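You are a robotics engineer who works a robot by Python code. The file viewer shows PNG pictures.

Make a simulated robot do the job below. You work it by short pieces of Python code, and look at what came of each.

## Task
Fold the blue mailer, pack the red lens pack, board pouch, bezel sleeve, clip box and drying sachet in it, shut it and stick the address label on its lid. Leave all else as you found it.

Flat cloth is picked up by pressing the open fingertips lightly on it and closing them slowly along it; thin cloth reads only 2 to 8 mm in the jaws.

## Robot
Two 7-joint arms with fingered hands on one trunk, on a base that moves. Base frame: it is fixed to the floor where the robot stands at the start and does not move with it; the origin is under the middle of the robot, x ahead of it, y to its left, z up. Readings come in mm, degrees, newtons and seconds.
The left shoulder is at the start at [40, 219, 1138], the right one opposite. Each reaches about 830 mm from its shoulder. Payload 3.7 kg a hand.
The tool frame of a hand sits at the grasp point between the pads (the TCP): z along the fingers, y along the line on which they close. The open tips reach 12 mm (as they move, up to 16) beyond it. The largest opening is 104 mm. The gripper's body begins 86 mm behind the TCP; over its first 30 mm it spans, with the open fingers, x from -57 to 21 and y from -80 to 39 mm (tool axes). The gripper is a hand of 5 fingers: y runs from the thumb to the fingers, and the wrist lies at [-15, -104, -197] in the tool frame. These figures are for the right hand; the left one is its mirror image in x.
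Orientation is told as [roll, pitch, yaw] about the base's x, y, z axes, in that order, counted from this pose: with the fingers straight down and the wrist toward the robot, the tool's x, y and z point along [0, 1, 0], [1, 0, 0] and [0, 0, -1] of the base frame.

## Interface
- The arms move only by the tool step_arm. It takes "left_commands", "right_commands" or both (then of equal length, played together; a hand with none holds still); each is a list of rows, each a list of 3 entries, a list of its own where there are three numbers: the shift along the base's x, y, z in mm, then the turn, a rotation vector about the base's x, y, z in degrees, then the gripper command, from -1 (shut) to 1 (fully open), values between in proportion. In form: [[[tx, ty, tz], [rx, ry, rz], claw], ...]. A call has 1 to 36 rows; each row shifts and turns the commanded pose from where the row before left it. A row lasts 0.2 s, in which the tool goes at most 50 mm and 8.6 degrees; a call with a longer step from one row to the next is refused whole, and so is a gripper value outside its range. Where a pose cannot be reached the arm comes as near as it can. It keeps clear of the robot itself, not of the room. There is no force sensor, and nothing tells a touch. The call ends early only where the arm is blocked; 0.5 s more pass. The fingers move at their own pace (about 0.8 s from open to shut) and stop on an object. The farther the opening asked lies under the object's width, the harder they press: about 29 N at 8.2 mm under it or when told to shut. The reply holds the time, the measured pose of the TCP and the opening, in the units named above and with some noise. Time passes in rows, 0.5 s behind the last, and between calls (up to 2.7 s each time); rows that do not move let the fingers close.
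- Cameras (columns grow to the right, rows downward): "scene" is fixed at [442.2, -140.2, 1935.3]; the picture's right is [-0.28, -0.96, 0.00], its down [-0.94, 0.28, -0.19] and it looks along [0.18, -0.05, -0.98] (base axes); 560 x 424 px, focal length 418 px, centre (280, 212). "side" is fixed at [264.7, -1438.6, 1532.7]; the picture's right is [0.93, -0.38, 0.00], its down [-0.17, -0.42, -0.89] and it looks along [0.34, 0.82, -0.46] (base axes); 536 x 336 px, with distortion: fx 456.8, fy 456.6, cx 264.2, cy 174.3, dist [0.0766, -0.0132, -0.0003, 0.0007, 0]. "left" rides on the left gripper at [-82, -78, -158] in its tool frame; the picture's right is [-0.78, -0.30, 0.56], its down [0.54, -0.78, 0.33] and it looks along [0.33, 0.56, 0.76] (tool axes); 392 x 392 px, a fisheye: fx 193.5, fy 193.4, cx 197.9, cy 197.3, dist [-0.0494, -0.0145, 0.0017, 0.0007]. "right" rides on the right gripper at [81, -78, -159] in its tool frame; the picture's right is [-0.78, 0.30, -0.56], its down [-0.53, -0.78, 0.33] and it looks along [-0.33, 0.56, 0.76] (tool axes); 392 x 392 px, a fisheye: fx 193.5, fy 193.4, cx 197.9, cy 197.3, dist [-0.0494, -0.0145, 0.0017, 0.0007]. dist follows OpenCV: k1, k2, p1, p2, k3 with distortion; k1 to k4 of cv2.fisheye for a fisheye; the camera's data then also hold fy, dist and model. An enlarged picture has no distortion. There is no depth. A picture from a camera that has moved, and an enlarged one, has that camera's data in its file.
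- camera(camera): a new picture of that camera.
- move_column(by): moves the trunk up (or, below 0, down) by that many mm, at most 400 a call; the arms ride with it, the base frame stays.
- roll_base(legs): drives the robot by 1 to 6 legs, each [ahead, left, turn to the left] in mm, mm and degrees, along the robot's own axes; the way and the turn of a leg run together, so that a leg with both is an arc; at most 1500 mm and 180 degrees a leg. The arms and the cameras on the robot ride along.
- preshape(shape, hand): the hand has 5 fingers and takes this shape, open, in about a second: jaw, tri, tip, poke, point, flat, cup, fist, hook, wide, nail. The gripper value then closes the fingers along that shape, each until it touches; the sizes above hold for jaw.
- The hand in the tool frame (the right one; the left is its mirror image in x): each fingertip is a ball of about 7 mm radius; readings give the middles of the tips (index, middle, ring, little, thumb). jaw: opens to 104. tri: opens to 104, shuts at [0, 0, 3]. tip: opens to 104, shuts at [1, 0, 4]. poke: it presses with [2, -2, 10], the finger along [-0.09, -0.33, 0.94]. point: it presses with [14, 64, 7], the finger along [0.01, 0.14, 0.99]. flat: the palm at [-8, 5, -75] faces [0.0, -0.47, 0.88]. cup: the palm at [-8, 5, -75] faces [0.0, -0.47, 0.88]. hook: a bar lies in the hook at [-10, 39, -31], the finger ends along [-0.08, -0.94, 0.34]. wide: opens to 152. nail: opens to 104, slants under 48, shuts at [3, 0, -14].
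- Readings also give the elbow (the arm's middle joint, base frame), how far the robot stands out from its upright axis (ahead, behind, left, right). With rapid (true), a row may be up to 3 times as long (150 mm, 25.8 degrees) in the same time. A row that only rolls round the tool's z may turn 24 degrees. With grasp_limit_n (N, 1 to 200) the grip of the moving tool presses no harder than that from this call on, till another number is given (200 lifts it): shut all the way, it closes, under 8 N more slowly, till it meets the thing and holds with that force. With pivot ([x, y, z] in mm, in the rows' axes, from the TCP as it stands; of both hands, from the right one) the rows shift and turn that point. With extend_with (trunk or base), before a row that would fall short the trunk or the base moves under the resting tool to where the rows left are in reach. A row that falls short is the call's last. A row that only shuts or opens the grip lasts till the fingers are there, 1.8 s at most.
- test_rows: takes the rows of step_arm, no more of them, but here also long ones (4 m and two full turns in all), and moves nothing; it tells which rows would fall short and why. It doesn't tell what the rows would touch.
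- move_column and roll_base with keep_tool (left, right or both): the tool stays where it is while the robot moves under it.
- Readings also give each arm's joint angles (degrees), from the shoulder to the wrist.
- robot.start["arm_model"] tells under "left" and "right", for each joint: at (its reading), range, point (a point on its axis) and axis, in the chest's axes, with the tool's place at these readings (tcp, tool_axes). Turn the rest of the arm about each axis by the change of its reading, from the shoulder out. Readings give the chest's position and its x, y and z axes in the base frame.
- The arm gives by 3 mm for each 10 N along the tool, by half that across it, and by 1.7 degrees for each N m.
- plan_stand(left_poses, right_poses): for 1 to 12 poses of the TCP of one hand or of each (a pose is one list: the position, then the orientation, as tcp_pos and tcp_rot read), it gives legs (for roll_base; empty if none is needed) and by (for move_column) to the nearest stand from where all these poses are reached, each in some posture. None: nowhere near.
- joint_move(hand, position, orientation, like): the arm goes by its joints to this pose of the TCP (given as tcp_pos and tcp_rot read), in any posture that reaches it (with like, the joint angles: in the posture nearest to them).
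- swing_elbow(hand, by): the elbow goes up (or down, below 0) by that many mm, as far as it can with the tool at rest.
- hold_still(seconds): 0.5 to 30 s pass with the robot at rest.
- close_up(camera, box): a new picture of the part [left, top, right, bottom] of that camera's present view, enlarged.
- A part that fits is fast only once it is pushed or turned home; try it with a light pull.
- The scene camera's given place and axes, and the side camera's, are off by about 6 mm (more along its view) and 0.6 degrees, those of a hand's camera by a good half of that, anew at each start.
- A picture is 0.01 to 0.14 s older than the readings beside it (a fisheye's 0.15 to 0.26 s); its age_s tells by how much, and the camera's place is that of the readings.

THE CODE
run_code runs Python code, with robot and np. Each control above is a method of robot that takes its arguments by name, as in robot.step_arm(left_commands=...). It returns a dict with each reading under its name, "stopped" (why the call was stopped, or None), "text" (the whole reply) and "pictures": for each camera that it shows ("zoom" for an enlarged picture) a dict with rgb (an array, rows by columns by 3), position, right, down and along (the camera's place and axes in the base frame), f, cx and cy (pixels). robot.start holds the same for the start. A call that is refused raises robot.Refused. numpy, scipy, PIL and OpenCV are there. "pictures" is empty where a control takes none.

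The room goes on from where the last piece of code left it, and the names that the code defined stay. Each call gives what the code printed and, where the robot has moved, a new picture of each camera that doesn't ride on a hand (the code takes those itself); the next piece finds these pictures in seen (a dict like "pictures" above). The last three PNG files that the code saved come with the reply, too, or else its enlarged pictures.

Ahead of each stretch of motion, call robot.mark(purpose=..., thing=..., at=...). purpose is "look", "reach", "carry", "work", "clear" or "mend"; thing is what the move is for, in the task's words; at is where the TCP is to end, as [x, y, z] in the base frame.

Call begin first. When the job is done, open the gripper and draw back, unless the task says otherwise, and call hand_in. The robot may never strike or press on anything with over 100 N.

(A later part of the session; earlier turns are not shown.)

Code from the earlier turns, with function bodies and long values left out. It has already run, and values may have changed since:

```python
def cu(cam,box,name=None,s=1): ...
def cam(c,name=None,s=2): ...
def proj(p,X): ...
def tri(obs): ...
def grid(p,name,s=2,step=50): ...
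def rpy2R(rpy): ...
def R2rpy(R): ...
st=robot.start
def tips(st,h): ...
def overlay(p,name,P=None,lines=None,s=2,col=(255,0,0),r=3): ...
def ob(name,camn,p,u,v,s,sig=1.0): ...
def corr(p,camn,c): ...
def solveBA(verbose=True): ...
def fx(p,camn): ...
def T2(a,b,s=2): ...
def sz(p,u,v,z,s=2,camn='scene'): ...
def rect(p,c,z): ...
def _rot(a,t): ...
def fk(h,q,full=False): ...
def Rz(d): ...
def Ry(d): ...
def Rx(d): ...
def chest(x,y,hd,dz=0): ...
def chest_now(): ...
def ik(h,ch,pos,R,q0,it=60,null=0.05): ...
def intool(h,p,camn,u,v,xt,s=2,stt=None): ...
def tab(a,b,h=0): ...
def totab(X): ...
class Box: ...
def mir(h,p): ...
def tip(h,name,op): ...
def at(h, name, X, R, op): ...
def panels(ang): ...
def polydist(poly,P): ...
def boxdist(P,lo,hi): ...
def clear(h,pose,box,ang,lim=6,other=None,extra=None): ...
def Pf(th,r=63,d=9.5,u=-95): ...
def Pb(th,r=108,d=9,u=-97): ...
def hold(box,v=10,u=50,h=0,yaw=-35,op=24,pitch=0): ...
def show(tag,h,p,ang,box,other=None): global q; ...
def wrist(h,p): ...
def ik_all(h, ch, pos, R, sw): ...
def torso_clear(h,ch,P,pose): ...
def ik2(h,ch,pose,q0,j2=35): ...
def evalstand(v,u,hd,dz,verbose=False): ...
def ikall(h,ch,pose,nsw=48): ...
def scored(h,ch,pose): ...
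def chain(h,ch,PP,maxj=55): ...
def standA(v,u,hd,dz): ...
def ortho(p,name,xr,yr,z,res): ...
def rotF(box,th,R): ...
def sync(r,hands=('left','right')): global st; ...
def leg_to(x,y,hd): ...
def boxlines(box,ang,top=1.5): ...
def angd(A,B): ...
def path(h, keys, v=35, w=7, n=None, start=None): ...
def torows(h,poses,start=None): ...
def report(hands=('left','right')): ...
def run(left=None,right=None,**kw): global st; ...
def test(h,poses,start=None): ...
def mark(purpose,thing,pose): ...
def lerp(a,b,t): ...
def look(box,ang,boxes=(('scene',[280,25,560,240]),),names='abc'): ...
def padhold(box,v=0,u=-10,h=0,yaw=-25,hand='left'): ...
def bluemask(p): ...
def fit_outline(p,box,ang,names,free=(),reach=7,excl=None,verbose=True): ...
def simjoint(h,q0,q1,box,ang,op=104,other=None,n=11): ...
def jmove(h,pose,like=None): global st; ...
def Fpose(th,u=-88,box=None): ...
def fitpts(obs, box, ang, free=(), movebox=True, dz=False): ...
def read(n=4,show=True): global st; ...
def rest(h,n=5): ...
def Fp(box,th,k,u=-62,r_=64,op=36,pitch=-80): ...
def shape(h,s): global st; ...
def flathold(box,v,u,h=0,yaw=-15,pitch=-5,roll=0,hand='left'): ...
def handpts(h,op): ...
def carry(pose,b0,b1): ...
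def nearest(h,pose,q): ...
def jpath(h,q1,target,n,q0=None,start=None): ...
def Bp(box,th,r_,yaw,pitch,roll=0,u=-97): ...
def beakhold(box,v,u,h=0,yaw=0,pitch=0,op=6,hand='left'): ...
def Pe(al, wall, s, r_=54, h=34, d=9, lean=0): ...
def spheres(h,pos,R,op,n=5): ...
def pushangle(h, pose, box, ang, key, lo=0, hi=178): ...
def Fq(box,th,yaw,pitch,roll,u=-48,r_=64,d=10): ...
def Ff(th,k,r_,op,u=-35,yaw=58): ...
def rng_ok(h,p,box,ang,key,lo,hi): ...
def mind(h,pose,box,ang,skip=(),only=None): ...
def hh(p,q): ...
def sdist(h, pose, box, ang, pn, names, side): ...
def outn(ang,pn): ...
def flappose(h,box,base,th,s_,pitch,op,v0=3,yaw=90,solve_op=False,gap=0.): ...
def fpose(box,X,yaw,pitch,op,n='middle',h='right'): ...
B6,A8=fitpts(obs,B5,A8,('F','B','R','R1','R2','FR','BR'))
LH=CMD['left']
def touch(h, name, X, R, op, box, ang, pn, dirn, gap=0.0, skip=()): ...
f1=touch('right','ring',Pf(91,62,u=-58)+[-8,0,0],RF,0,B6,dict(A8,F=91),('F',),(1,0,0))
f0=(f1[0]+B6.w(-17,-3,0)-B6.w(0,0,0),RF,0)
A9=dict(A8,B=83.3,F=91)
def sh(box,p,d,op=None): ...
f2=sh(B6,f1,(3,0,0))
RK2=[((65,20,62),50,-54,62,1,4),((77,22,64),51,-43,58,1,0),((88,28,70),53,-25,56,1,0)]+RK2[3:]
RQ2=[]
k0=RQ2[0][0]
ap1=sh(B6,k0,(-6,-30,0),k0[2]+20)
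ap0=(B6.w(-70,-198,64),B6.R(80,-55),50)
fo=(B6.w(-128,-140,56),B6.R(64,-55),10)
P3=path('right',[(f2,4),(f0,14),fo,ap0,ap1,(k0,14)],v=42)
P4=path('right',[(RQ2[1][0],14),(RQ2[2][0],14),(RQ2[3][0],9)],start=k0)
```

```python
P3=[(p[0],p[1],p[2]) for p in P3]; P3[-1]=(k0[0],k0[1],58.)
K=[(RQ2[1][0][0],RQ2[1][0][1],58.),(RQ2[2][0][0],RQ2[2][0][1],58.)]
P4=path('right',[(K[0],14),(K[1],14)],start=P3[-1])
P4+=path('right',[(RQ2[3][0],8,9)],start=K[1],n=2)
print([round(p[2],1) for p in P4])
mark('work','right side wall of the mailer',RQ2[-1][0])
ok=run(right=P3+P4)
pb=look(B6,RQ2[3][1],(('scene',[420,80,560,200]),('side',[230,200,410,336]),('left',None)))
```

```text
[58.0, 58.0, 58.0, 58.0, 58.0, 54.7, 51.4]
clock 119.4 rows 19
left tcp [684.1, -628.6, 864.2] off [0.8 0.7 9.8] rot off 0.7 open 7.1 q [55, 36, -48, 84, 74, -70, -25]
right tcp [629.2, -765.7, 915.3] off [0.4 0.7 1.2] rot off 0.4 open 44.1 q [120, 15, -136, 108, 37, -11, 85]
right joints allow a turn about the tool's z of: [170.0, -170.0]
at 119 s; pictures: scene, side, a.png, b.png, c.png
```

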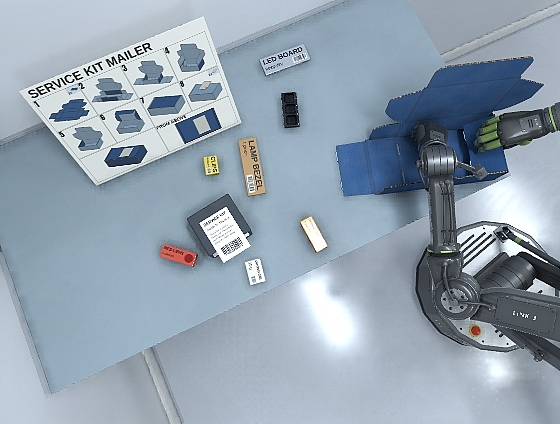

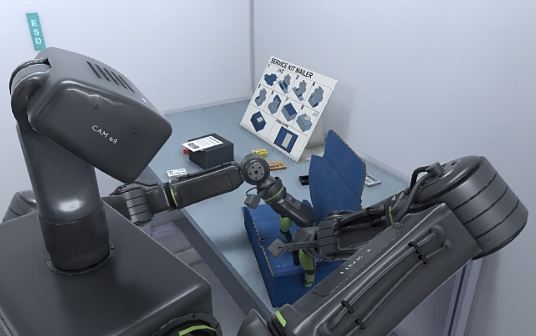

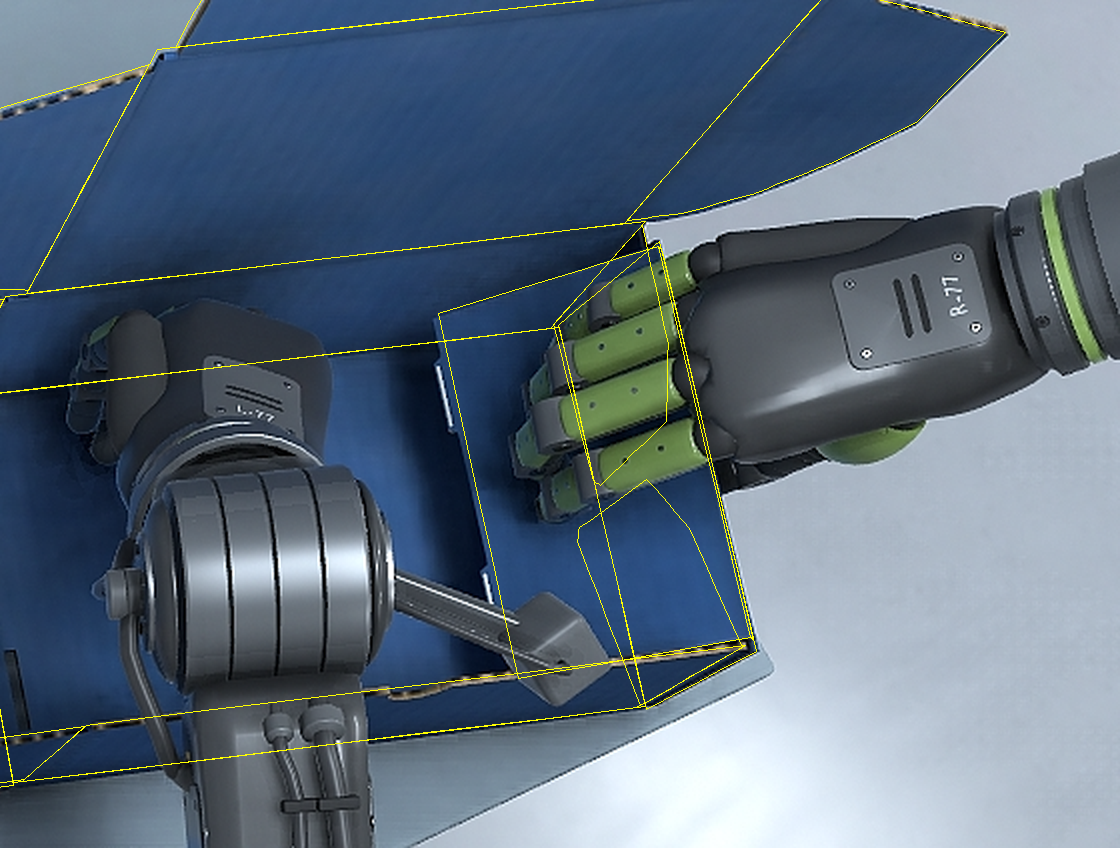

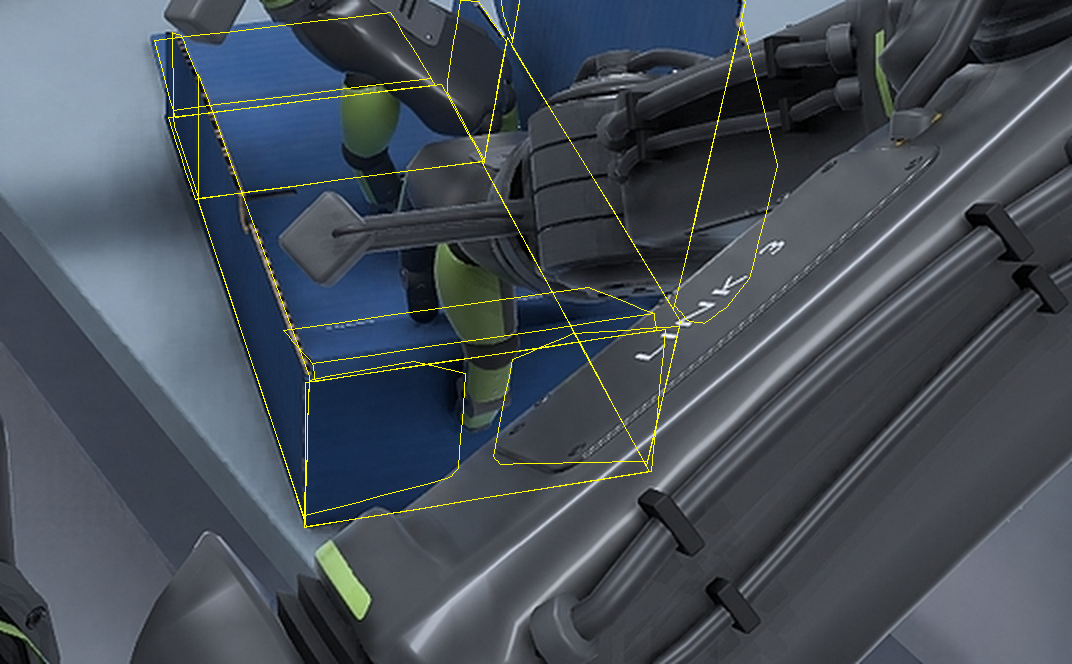

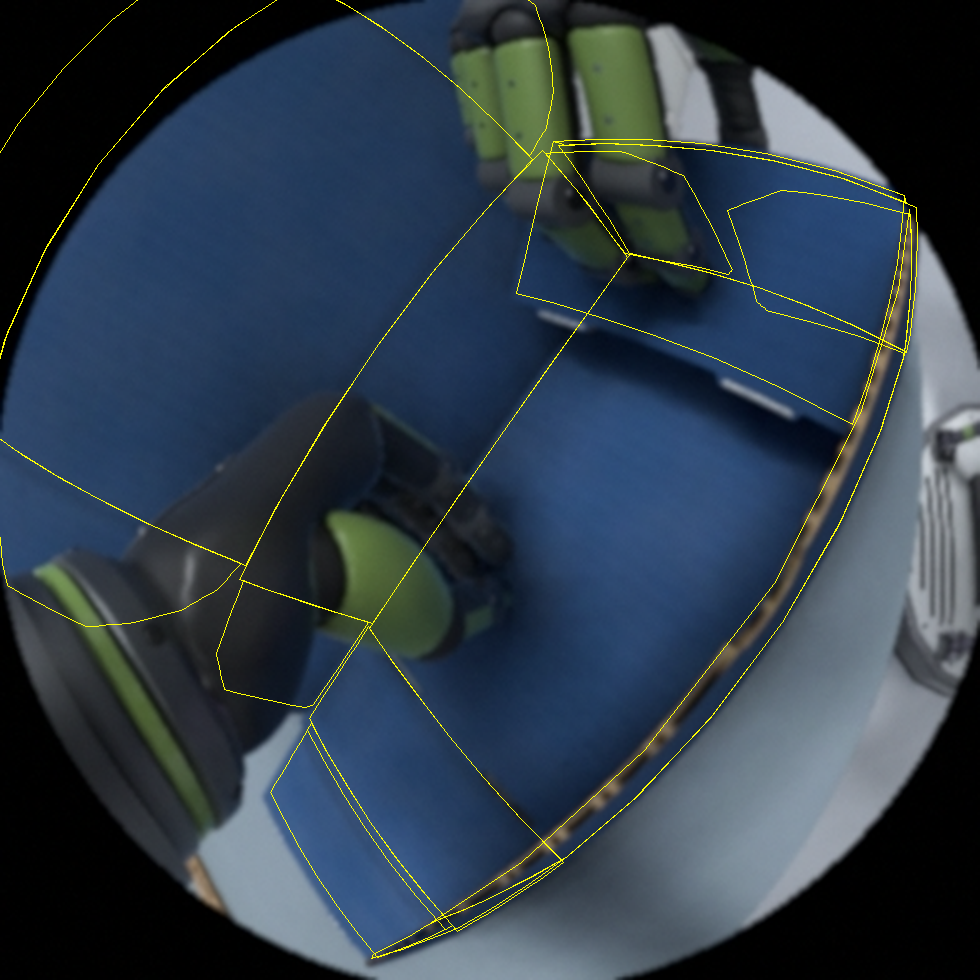

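```python
print(np.round(st['right_fingertips']).tolist())
P5=path('right',[(RQ2[4][0],6),(RQ2[5][0],6)],n=4)
ok=run(right=P5)
print(np.round(st['right_fingertips']).tolist())
pb=look(B6,RQ2[5][1],(('scene',[420,80,560,200]),('left',None)))
```

```text
[[6.0, 28.0, 4.0], [-12.0, 28.0, 4.0], [-26.0, 25.0, -0.0], [-42.0, 27.0, -12.0], [-0.0, -30.0, 3.0]]
clock 122.2 rows 4
left tcp [684.1, -628.6, 864.2] off [0.8 0.7 9.8] rot off 0.7 open 7.1 q [55, 36, -48, 84, 74, -70, -25]
right tcp [627.3, -775.9, 895.3] off [ 0.  -1.1  0.9] rot off 0.2 open 32.9 q [102, 23, -112, 104, 77, -37, 31]
right joints allow a turn about the tool's z of: [160.0, -170.0]
[[6.0, 23.0, 3.0], [-11.0, 25.0, 3.0], [-26.0, 23.0, -0.0], [-42.0, 21.0, -12.0], [0.0, -21.0, 1.0]]
at 122 s; pictures: scene, side, a.png, b.png
```

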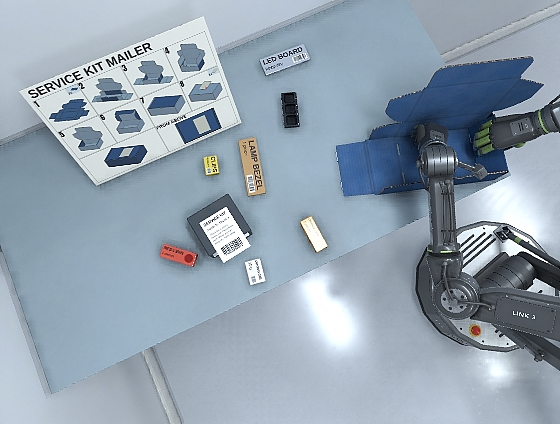

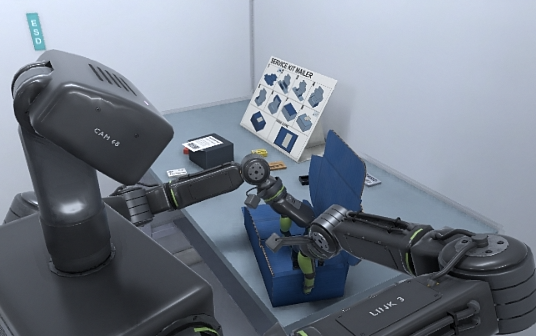

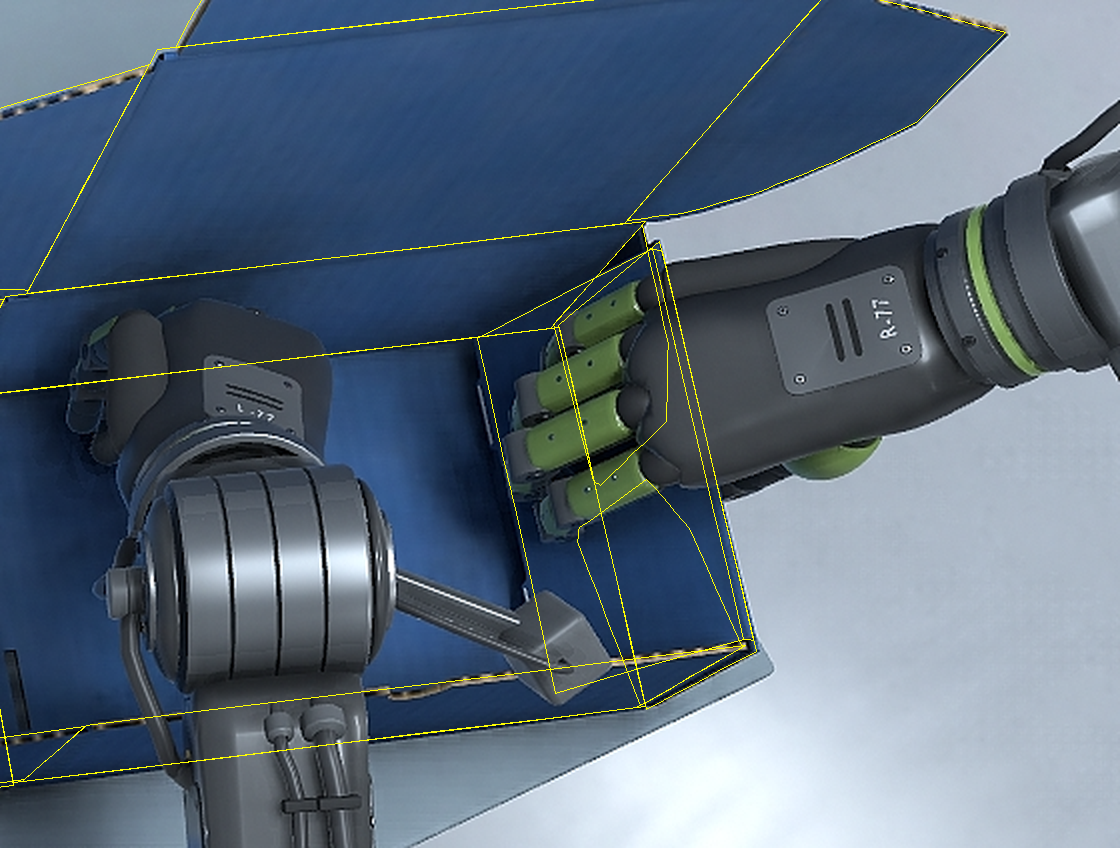

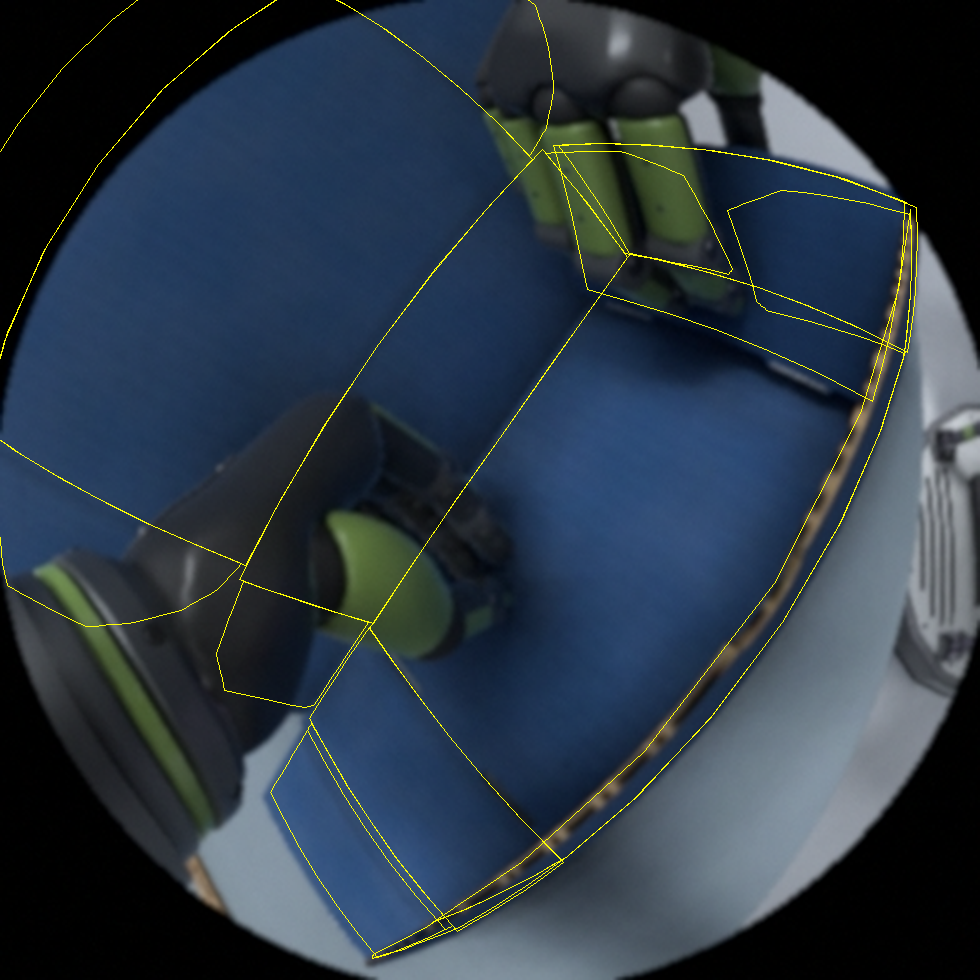

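```python
fin=(B6.w(-8,-118.3,31.5),B6.R(90,1),3.)
P6=path('right',[(RQ2[6][0],5),(RQ2[7][0],4),(fin,3)],n=5)
print([round(p[2],1) for p in P6])
ok=run(right=P6)
print(np.round(st['right_fingertips']).tolist())
A10=dict(A9,R=90,R1=90,R2=90,FR=90,BR=90)
pb=look(B6,A10,(('scene',[450,100,530,190]),('left',None),('right',None)))
```

```text
[27.8, 22.6, 18.2, 12.6, 3.0]
clock 123.8 rows 5
left tcp [684.0, -628.7, 864.2] off [0.7 0.6 9.8] rot off 0.8 open 7.1 q [55, 36, -48, 84, 74, -70, -25]
right tcp [625.1, -787.2, 888.7] off [-0.4 -2.2  6.3] rot off 0.3 open 16.2 q [101, 24, -113, 105, 76, -37, 32]
right joints allow a turn about the tool's z of: [160.0, -170.0]
[[4.0, 11.0, 2.0], [-11.0, 11.0, 2.0], [-27.0, 13.0, -1.0], [-42.0, 14.0, -13.0], [-0.0, -7.0, 1.0]]
at 124 s; pictures: scene, side, a.png, b.png, c.png
```

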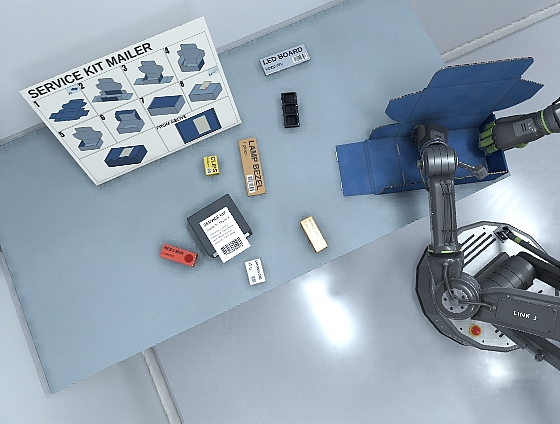

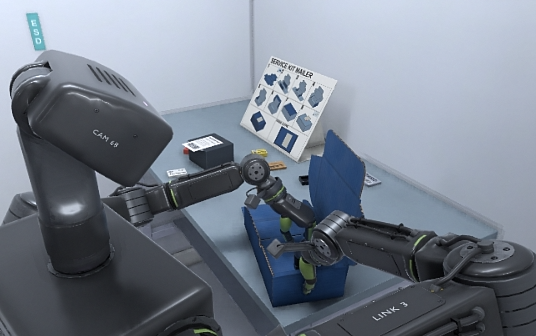

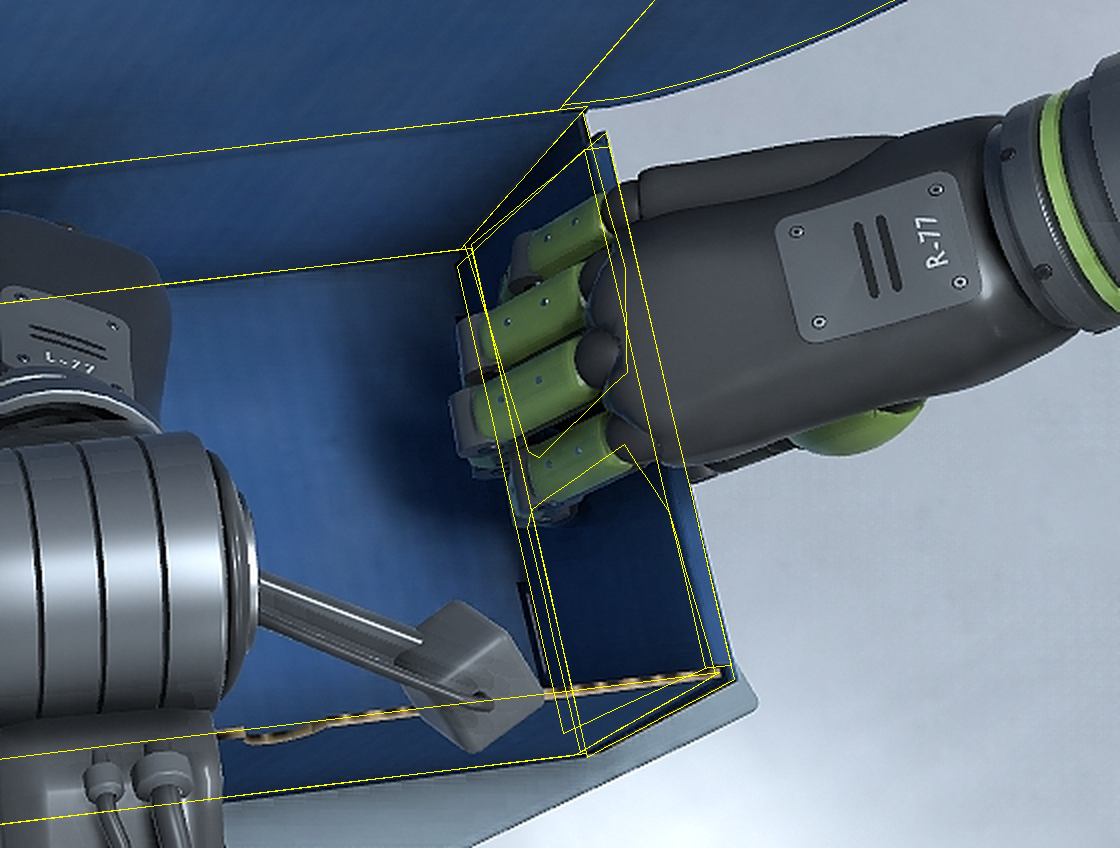

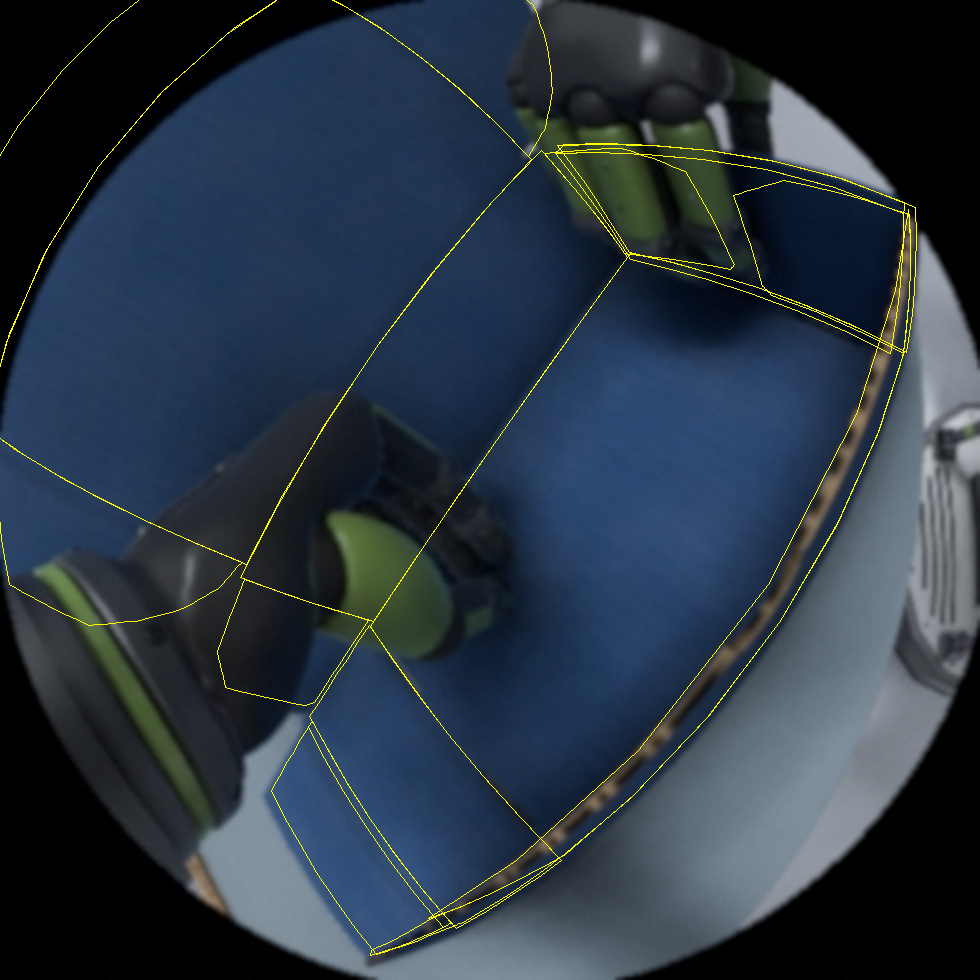

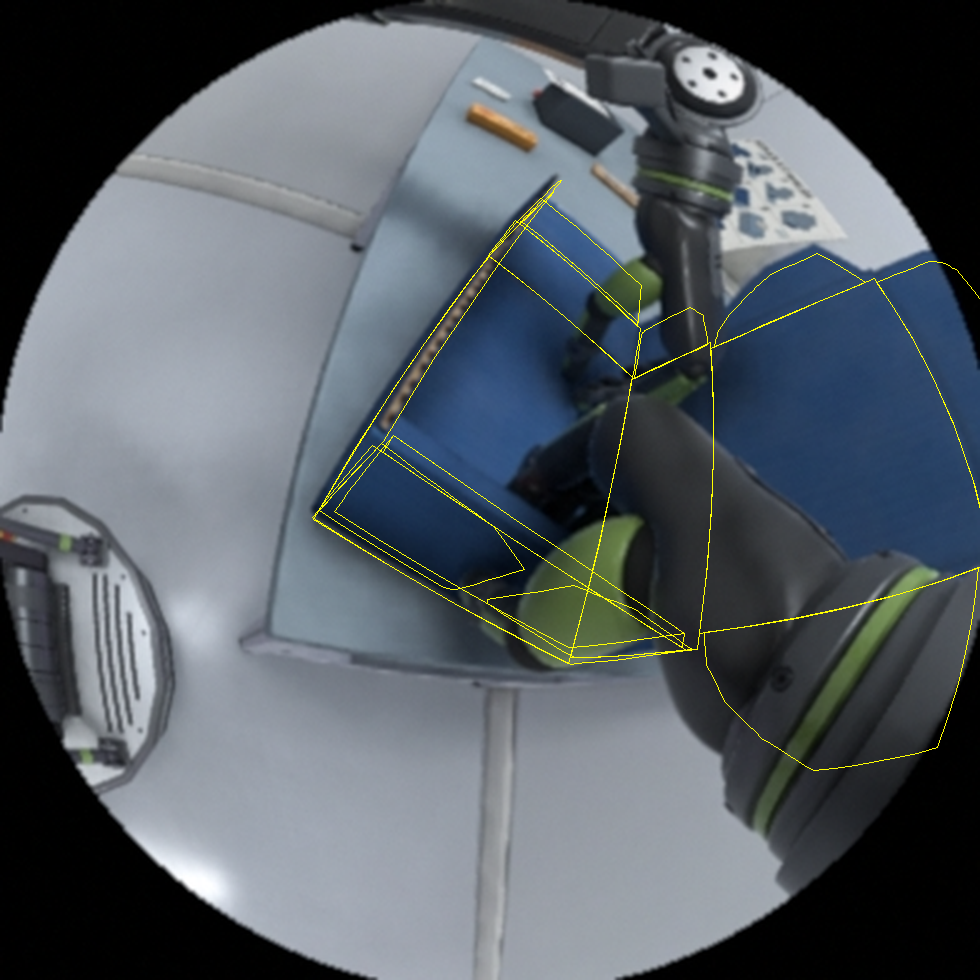

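```python
X=B6.w(-45,-115,20)
p0=fx(cam('scene'),'scene'); u,v=proj(p0,X)[0]
pz=fx(cu('scene',[int(u-22),int(v-17),int(u+22),int(v+17)]),'scene')
def bright(p,name,s=2,g=0.55):
    from PIL import Image
    a=(np.clip(p['rgb']/255.,0,1)**g*255).astype(np.uint8); im=Image.fromarray(a); im=im.resize((int(im.width*s),int(im.height*s)),Image.BICUBIC); im.save(name)
bright(pz,'a.png')
pl=fx(cu('left',[240,55,380,160]),'left'); bright(pl,'b.png',2.5)
ps=fx(cu('side',[268,255,358,310]),'side'); overlay(ps,'c.png',lines=boxlines(B6,A10,0),s=2)
```

```text
at 124 s; pictures: a.png, b.png, c.png
```

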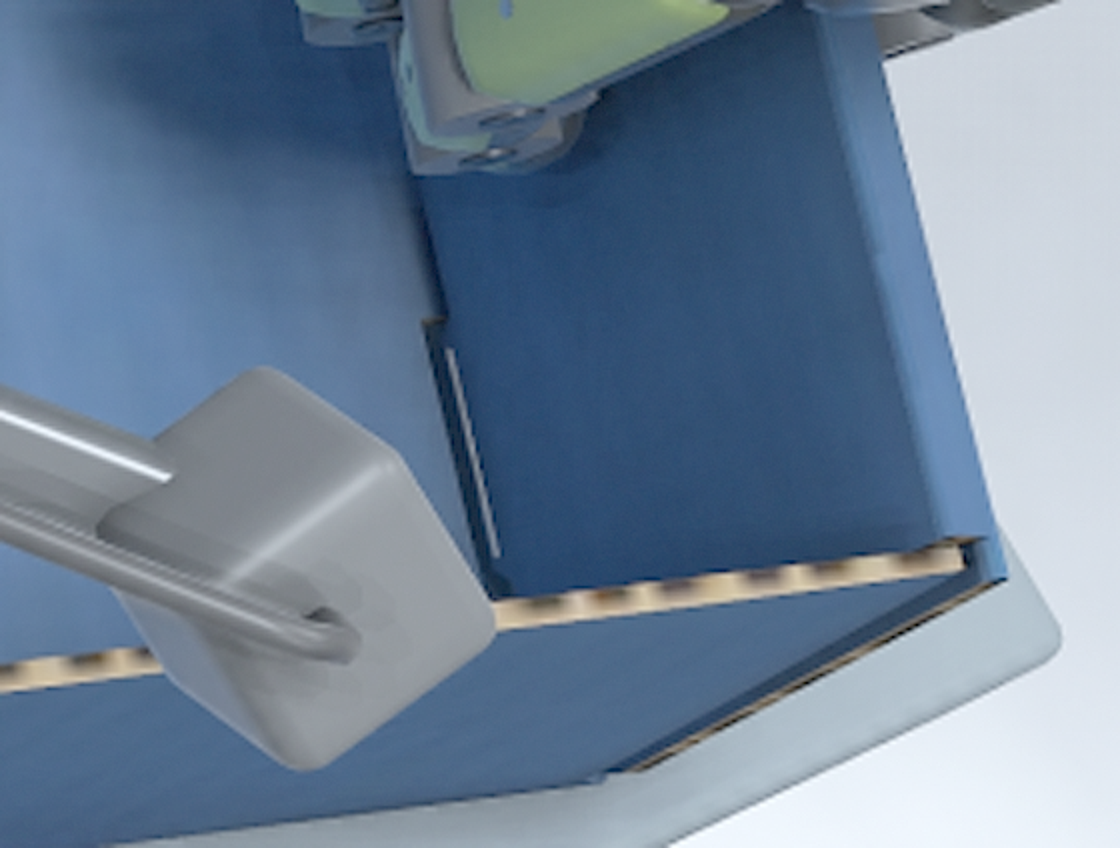

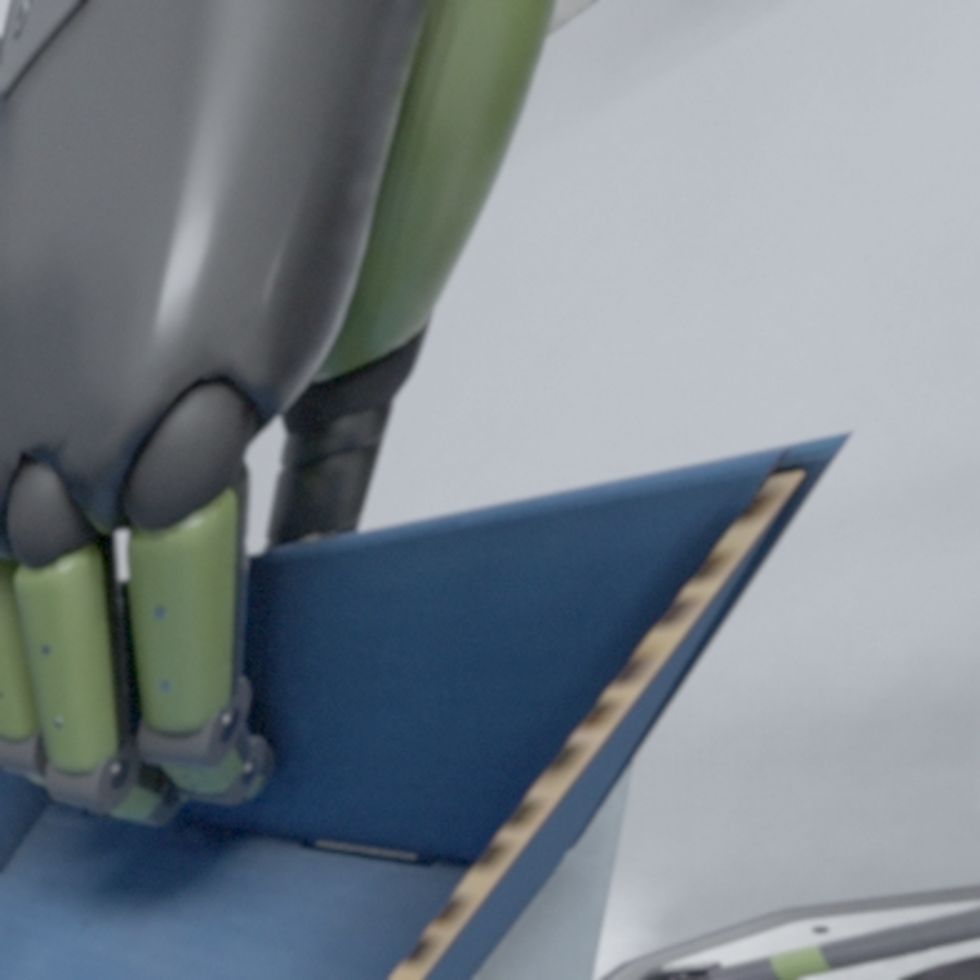

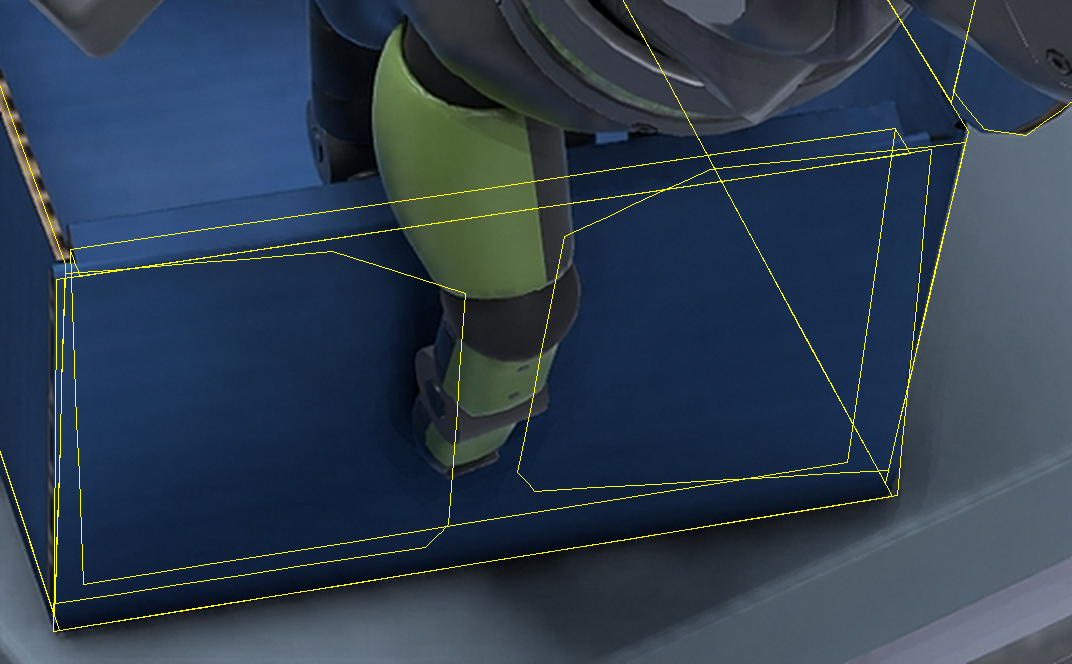

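```python
ease=(B6.w(-8,-114,38),B6.R(90,1),26.)
ok=run(right=[(B6.w(-8,-117,37),B6.R(90,1),15.),ease])
print(np.round(st['right_fingertips']).tolist())
pz=fx(cu('scene',[int(u-22),int(v-17),int(u+22),int(v+17)]),'scene'); bright(pz,'a.png')
pl=fx(cu('left',[240,55,380,160]),'left'); bright(pl,'b.png',2.5)
```

```text
clock 124.7 rows 2
left tcp [684.1, -628.6, 864.2] off [0.8 0.7 9.8] rot off 0.6 open 7.1 q [56, 36, -48, 84, 74, -70, -25]
right tcp [627.4, -781.5, 888.9] off [ 1.2 -0.8  0. ] rot off 0.2 open 23.9 q [101, 23, -113, 104, 77, -37, 31]
right joints allow a turn about the tool's z of: [160.0, -170.0]
[[4.0, 15.0, 4.0], [-11.0, 16.0, 2.0], [-27.0, 16.0, -1.0], [-41.0, 17.0, -12.0], [0.0, -15.0, -0.0]]
at 125 s; pictures: scene, side, a.png, b.png
```

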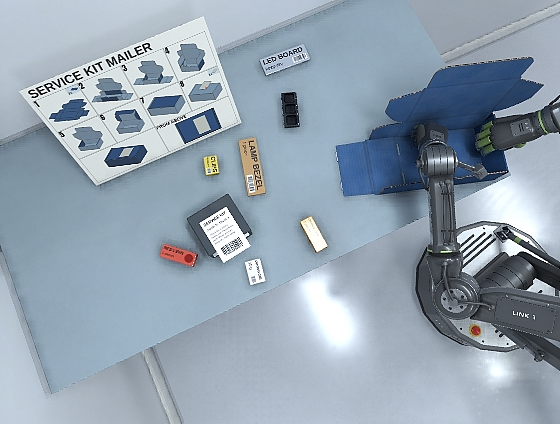

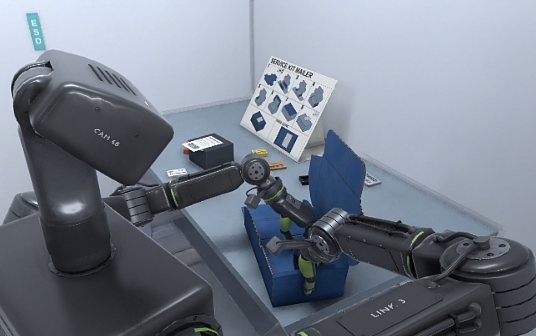

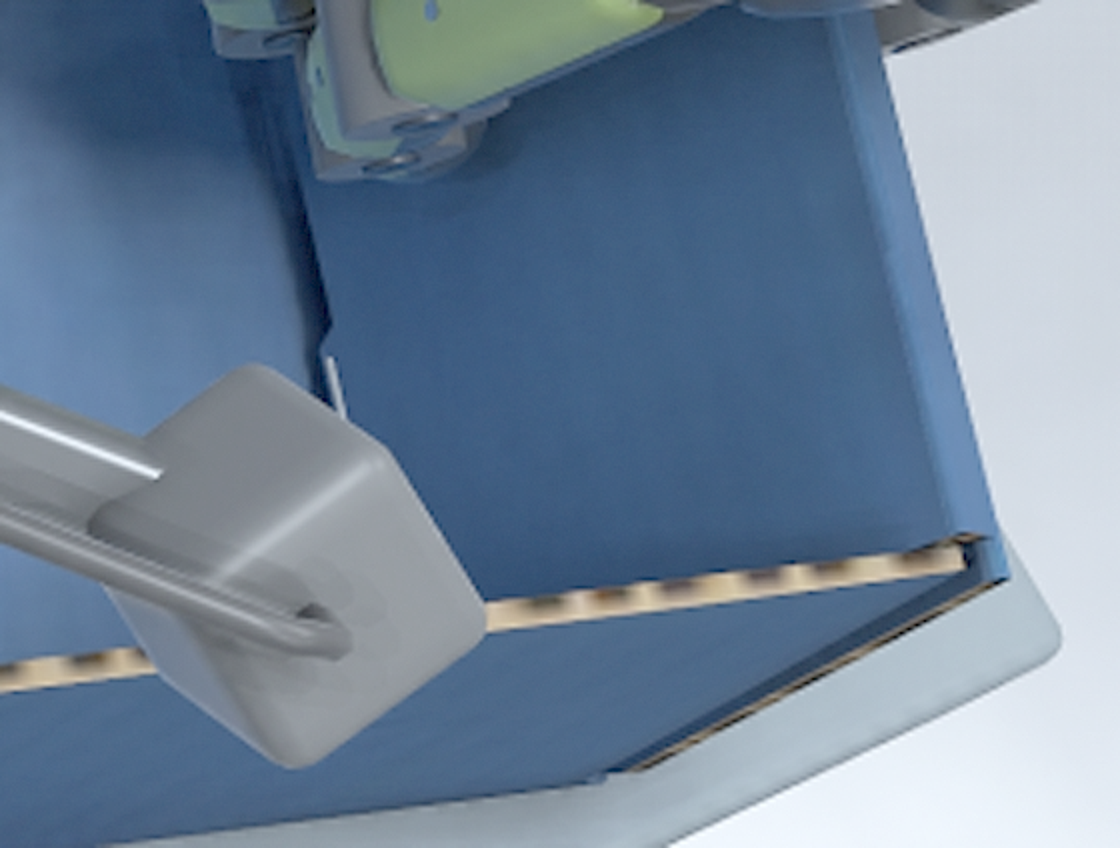

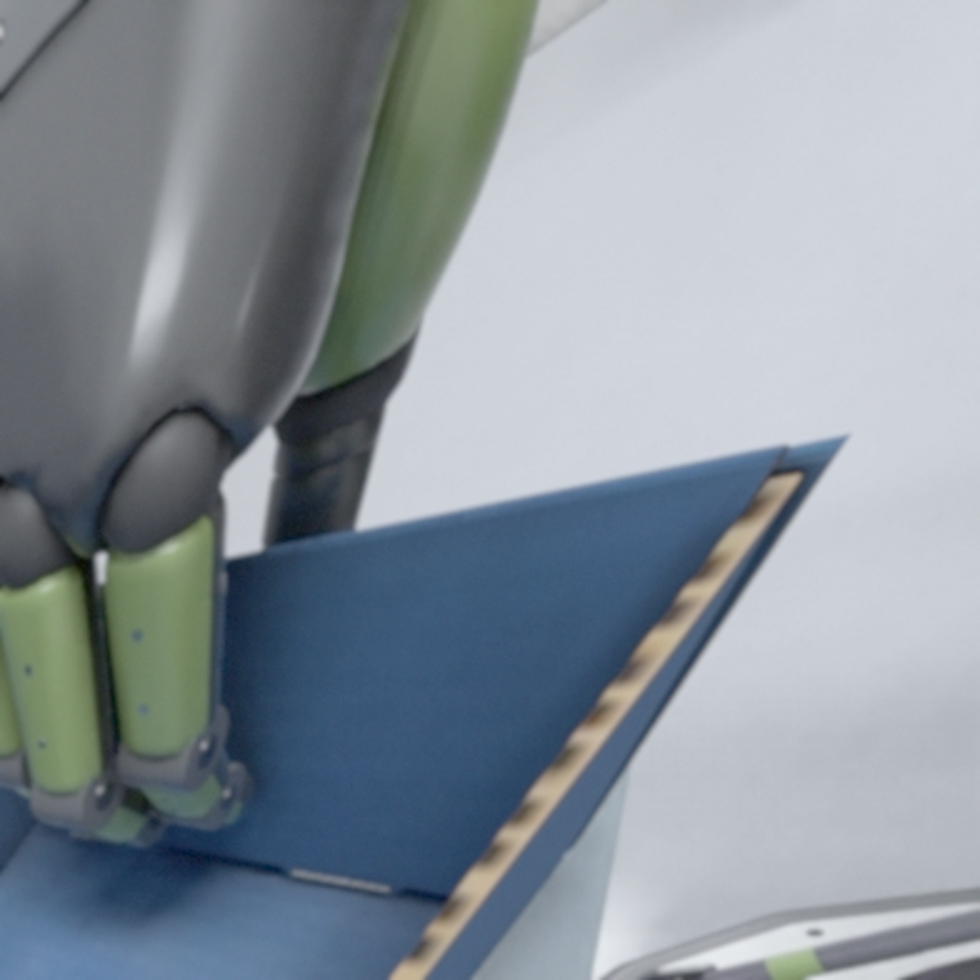

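```python
def zoomat(c,X,half,asp=1.):
    p0=fx(cam(c),c); u,v=proj(p0,X)[0]; H,W=p0['rgb'].shape[:2]; hv=half*H/W
    return fx(cu(c,[int(max(0,u-half)),int(max(0,v-hv)),int(min(W,u+half)),int(min(H,v+hv))]),c)
Xc=B6.w(-70,-119,76)
z1=zoomat('left',Xc,33); z2=zoomat('right',Xc,33); z3=zoomat('side',B6.w(-62,-119,70),20)
bright(z1,'a.png',2.5); bright(z2,'b.png',2.5); bright(z3,'c.png',2)
for z in (z1,z2,z3): print(B6.l(z['position']).round(),z['f'])
```

```text
[-86.  10. 168.] 249.8
[ -88. -191.  199.] 1042.7
[-250. -824.  680.] 6118.4
at 125 s; pictures: a.png, b.png, c.png
```

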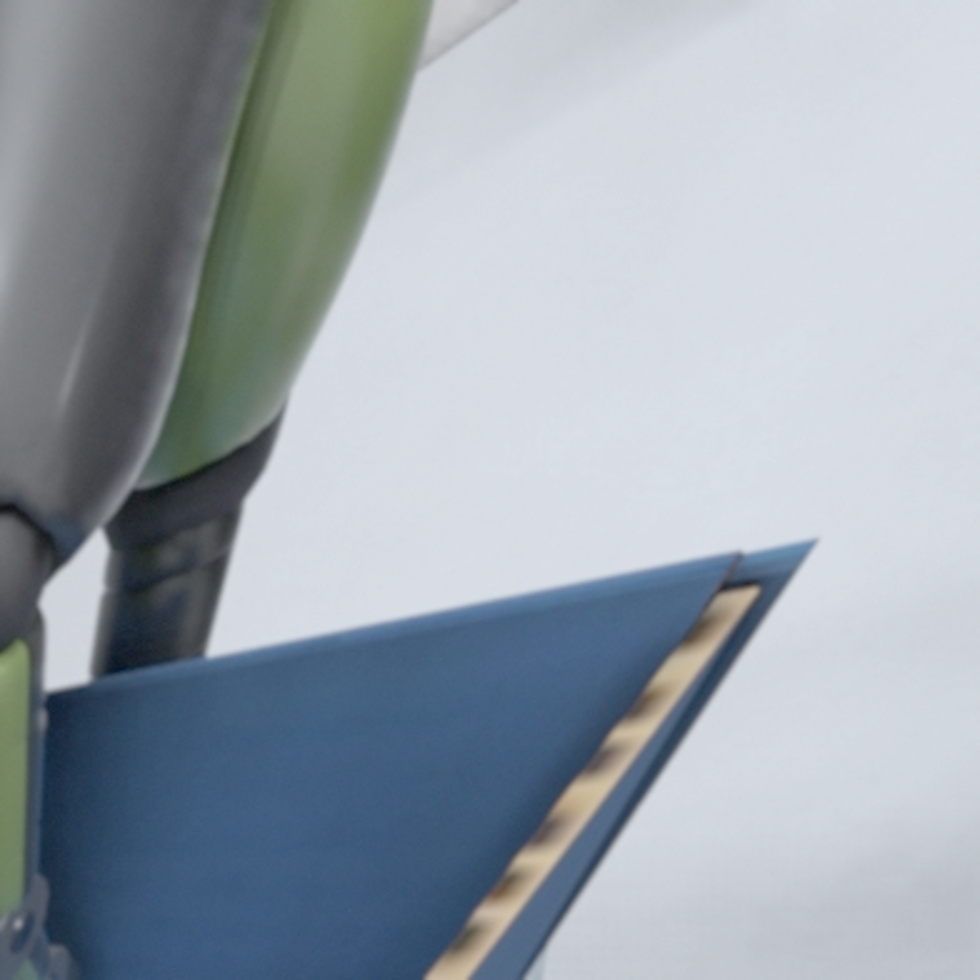

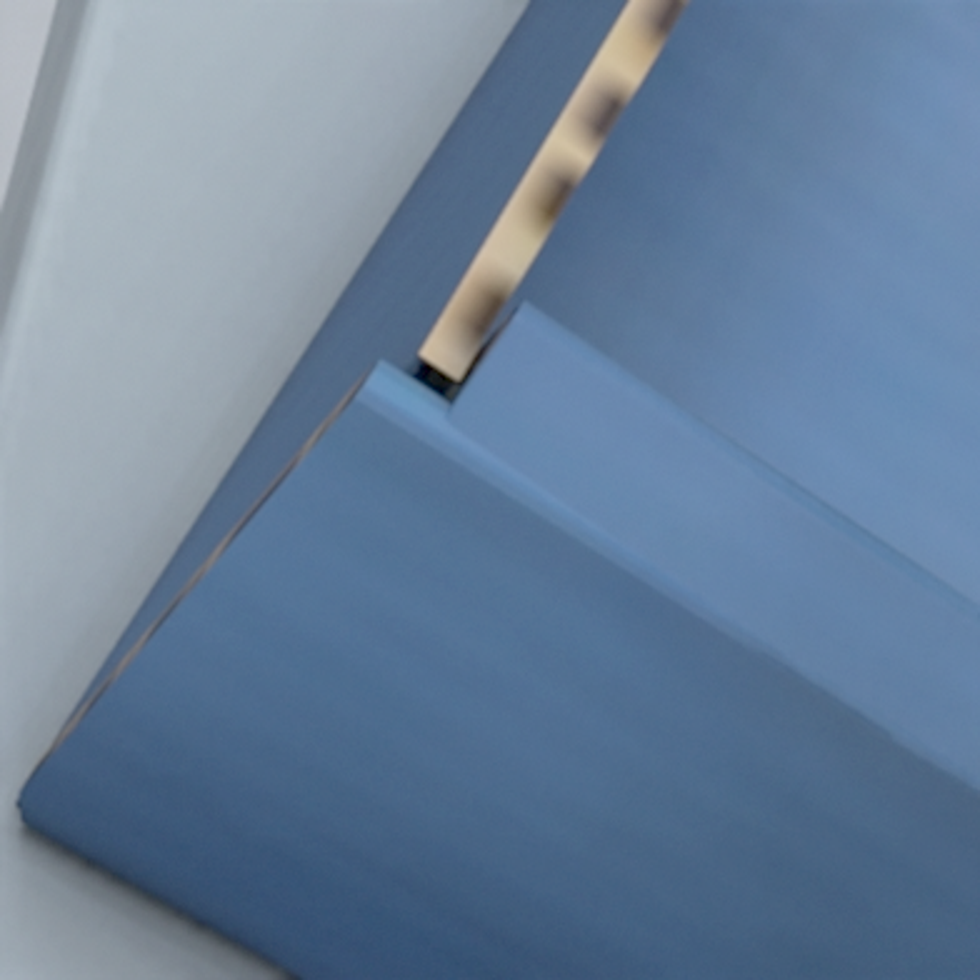

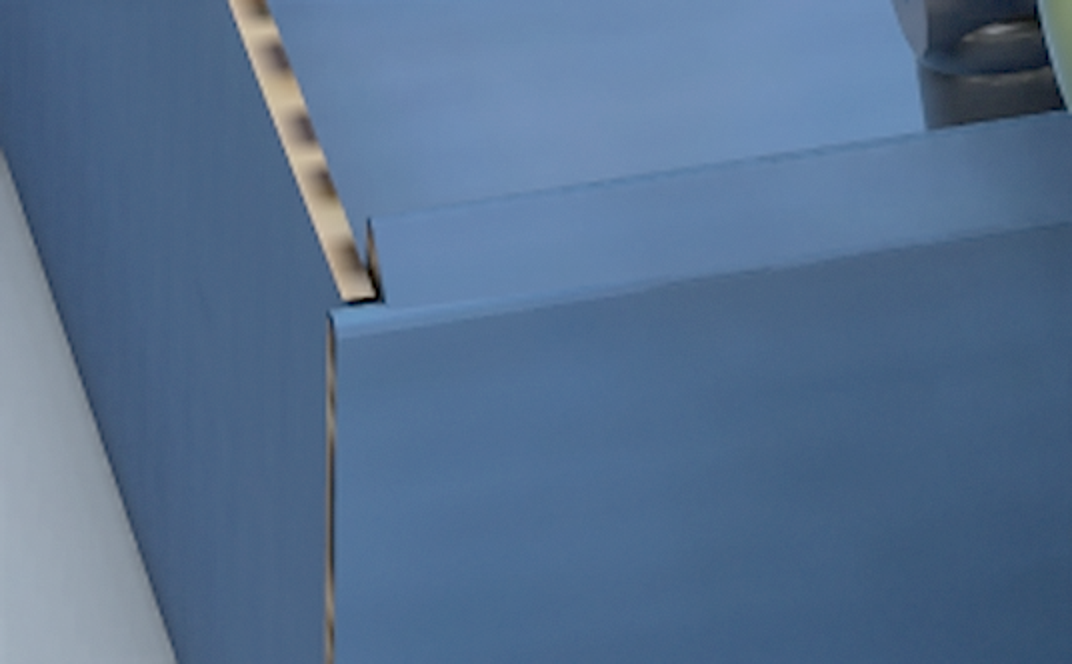

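```python
pb=look(B6,A10,(('scene',[420,80,560,200]),))
z1=zoomat('left',B6.w(70,-119,76),25); bright(z1,'b.png',2.5)
z3=zoomat('scene',B6.w(70,-119,76),12); bright(z3,'c.png',2)
```

```text
at 125 s; pictures: a.png, b.png, c.png
```

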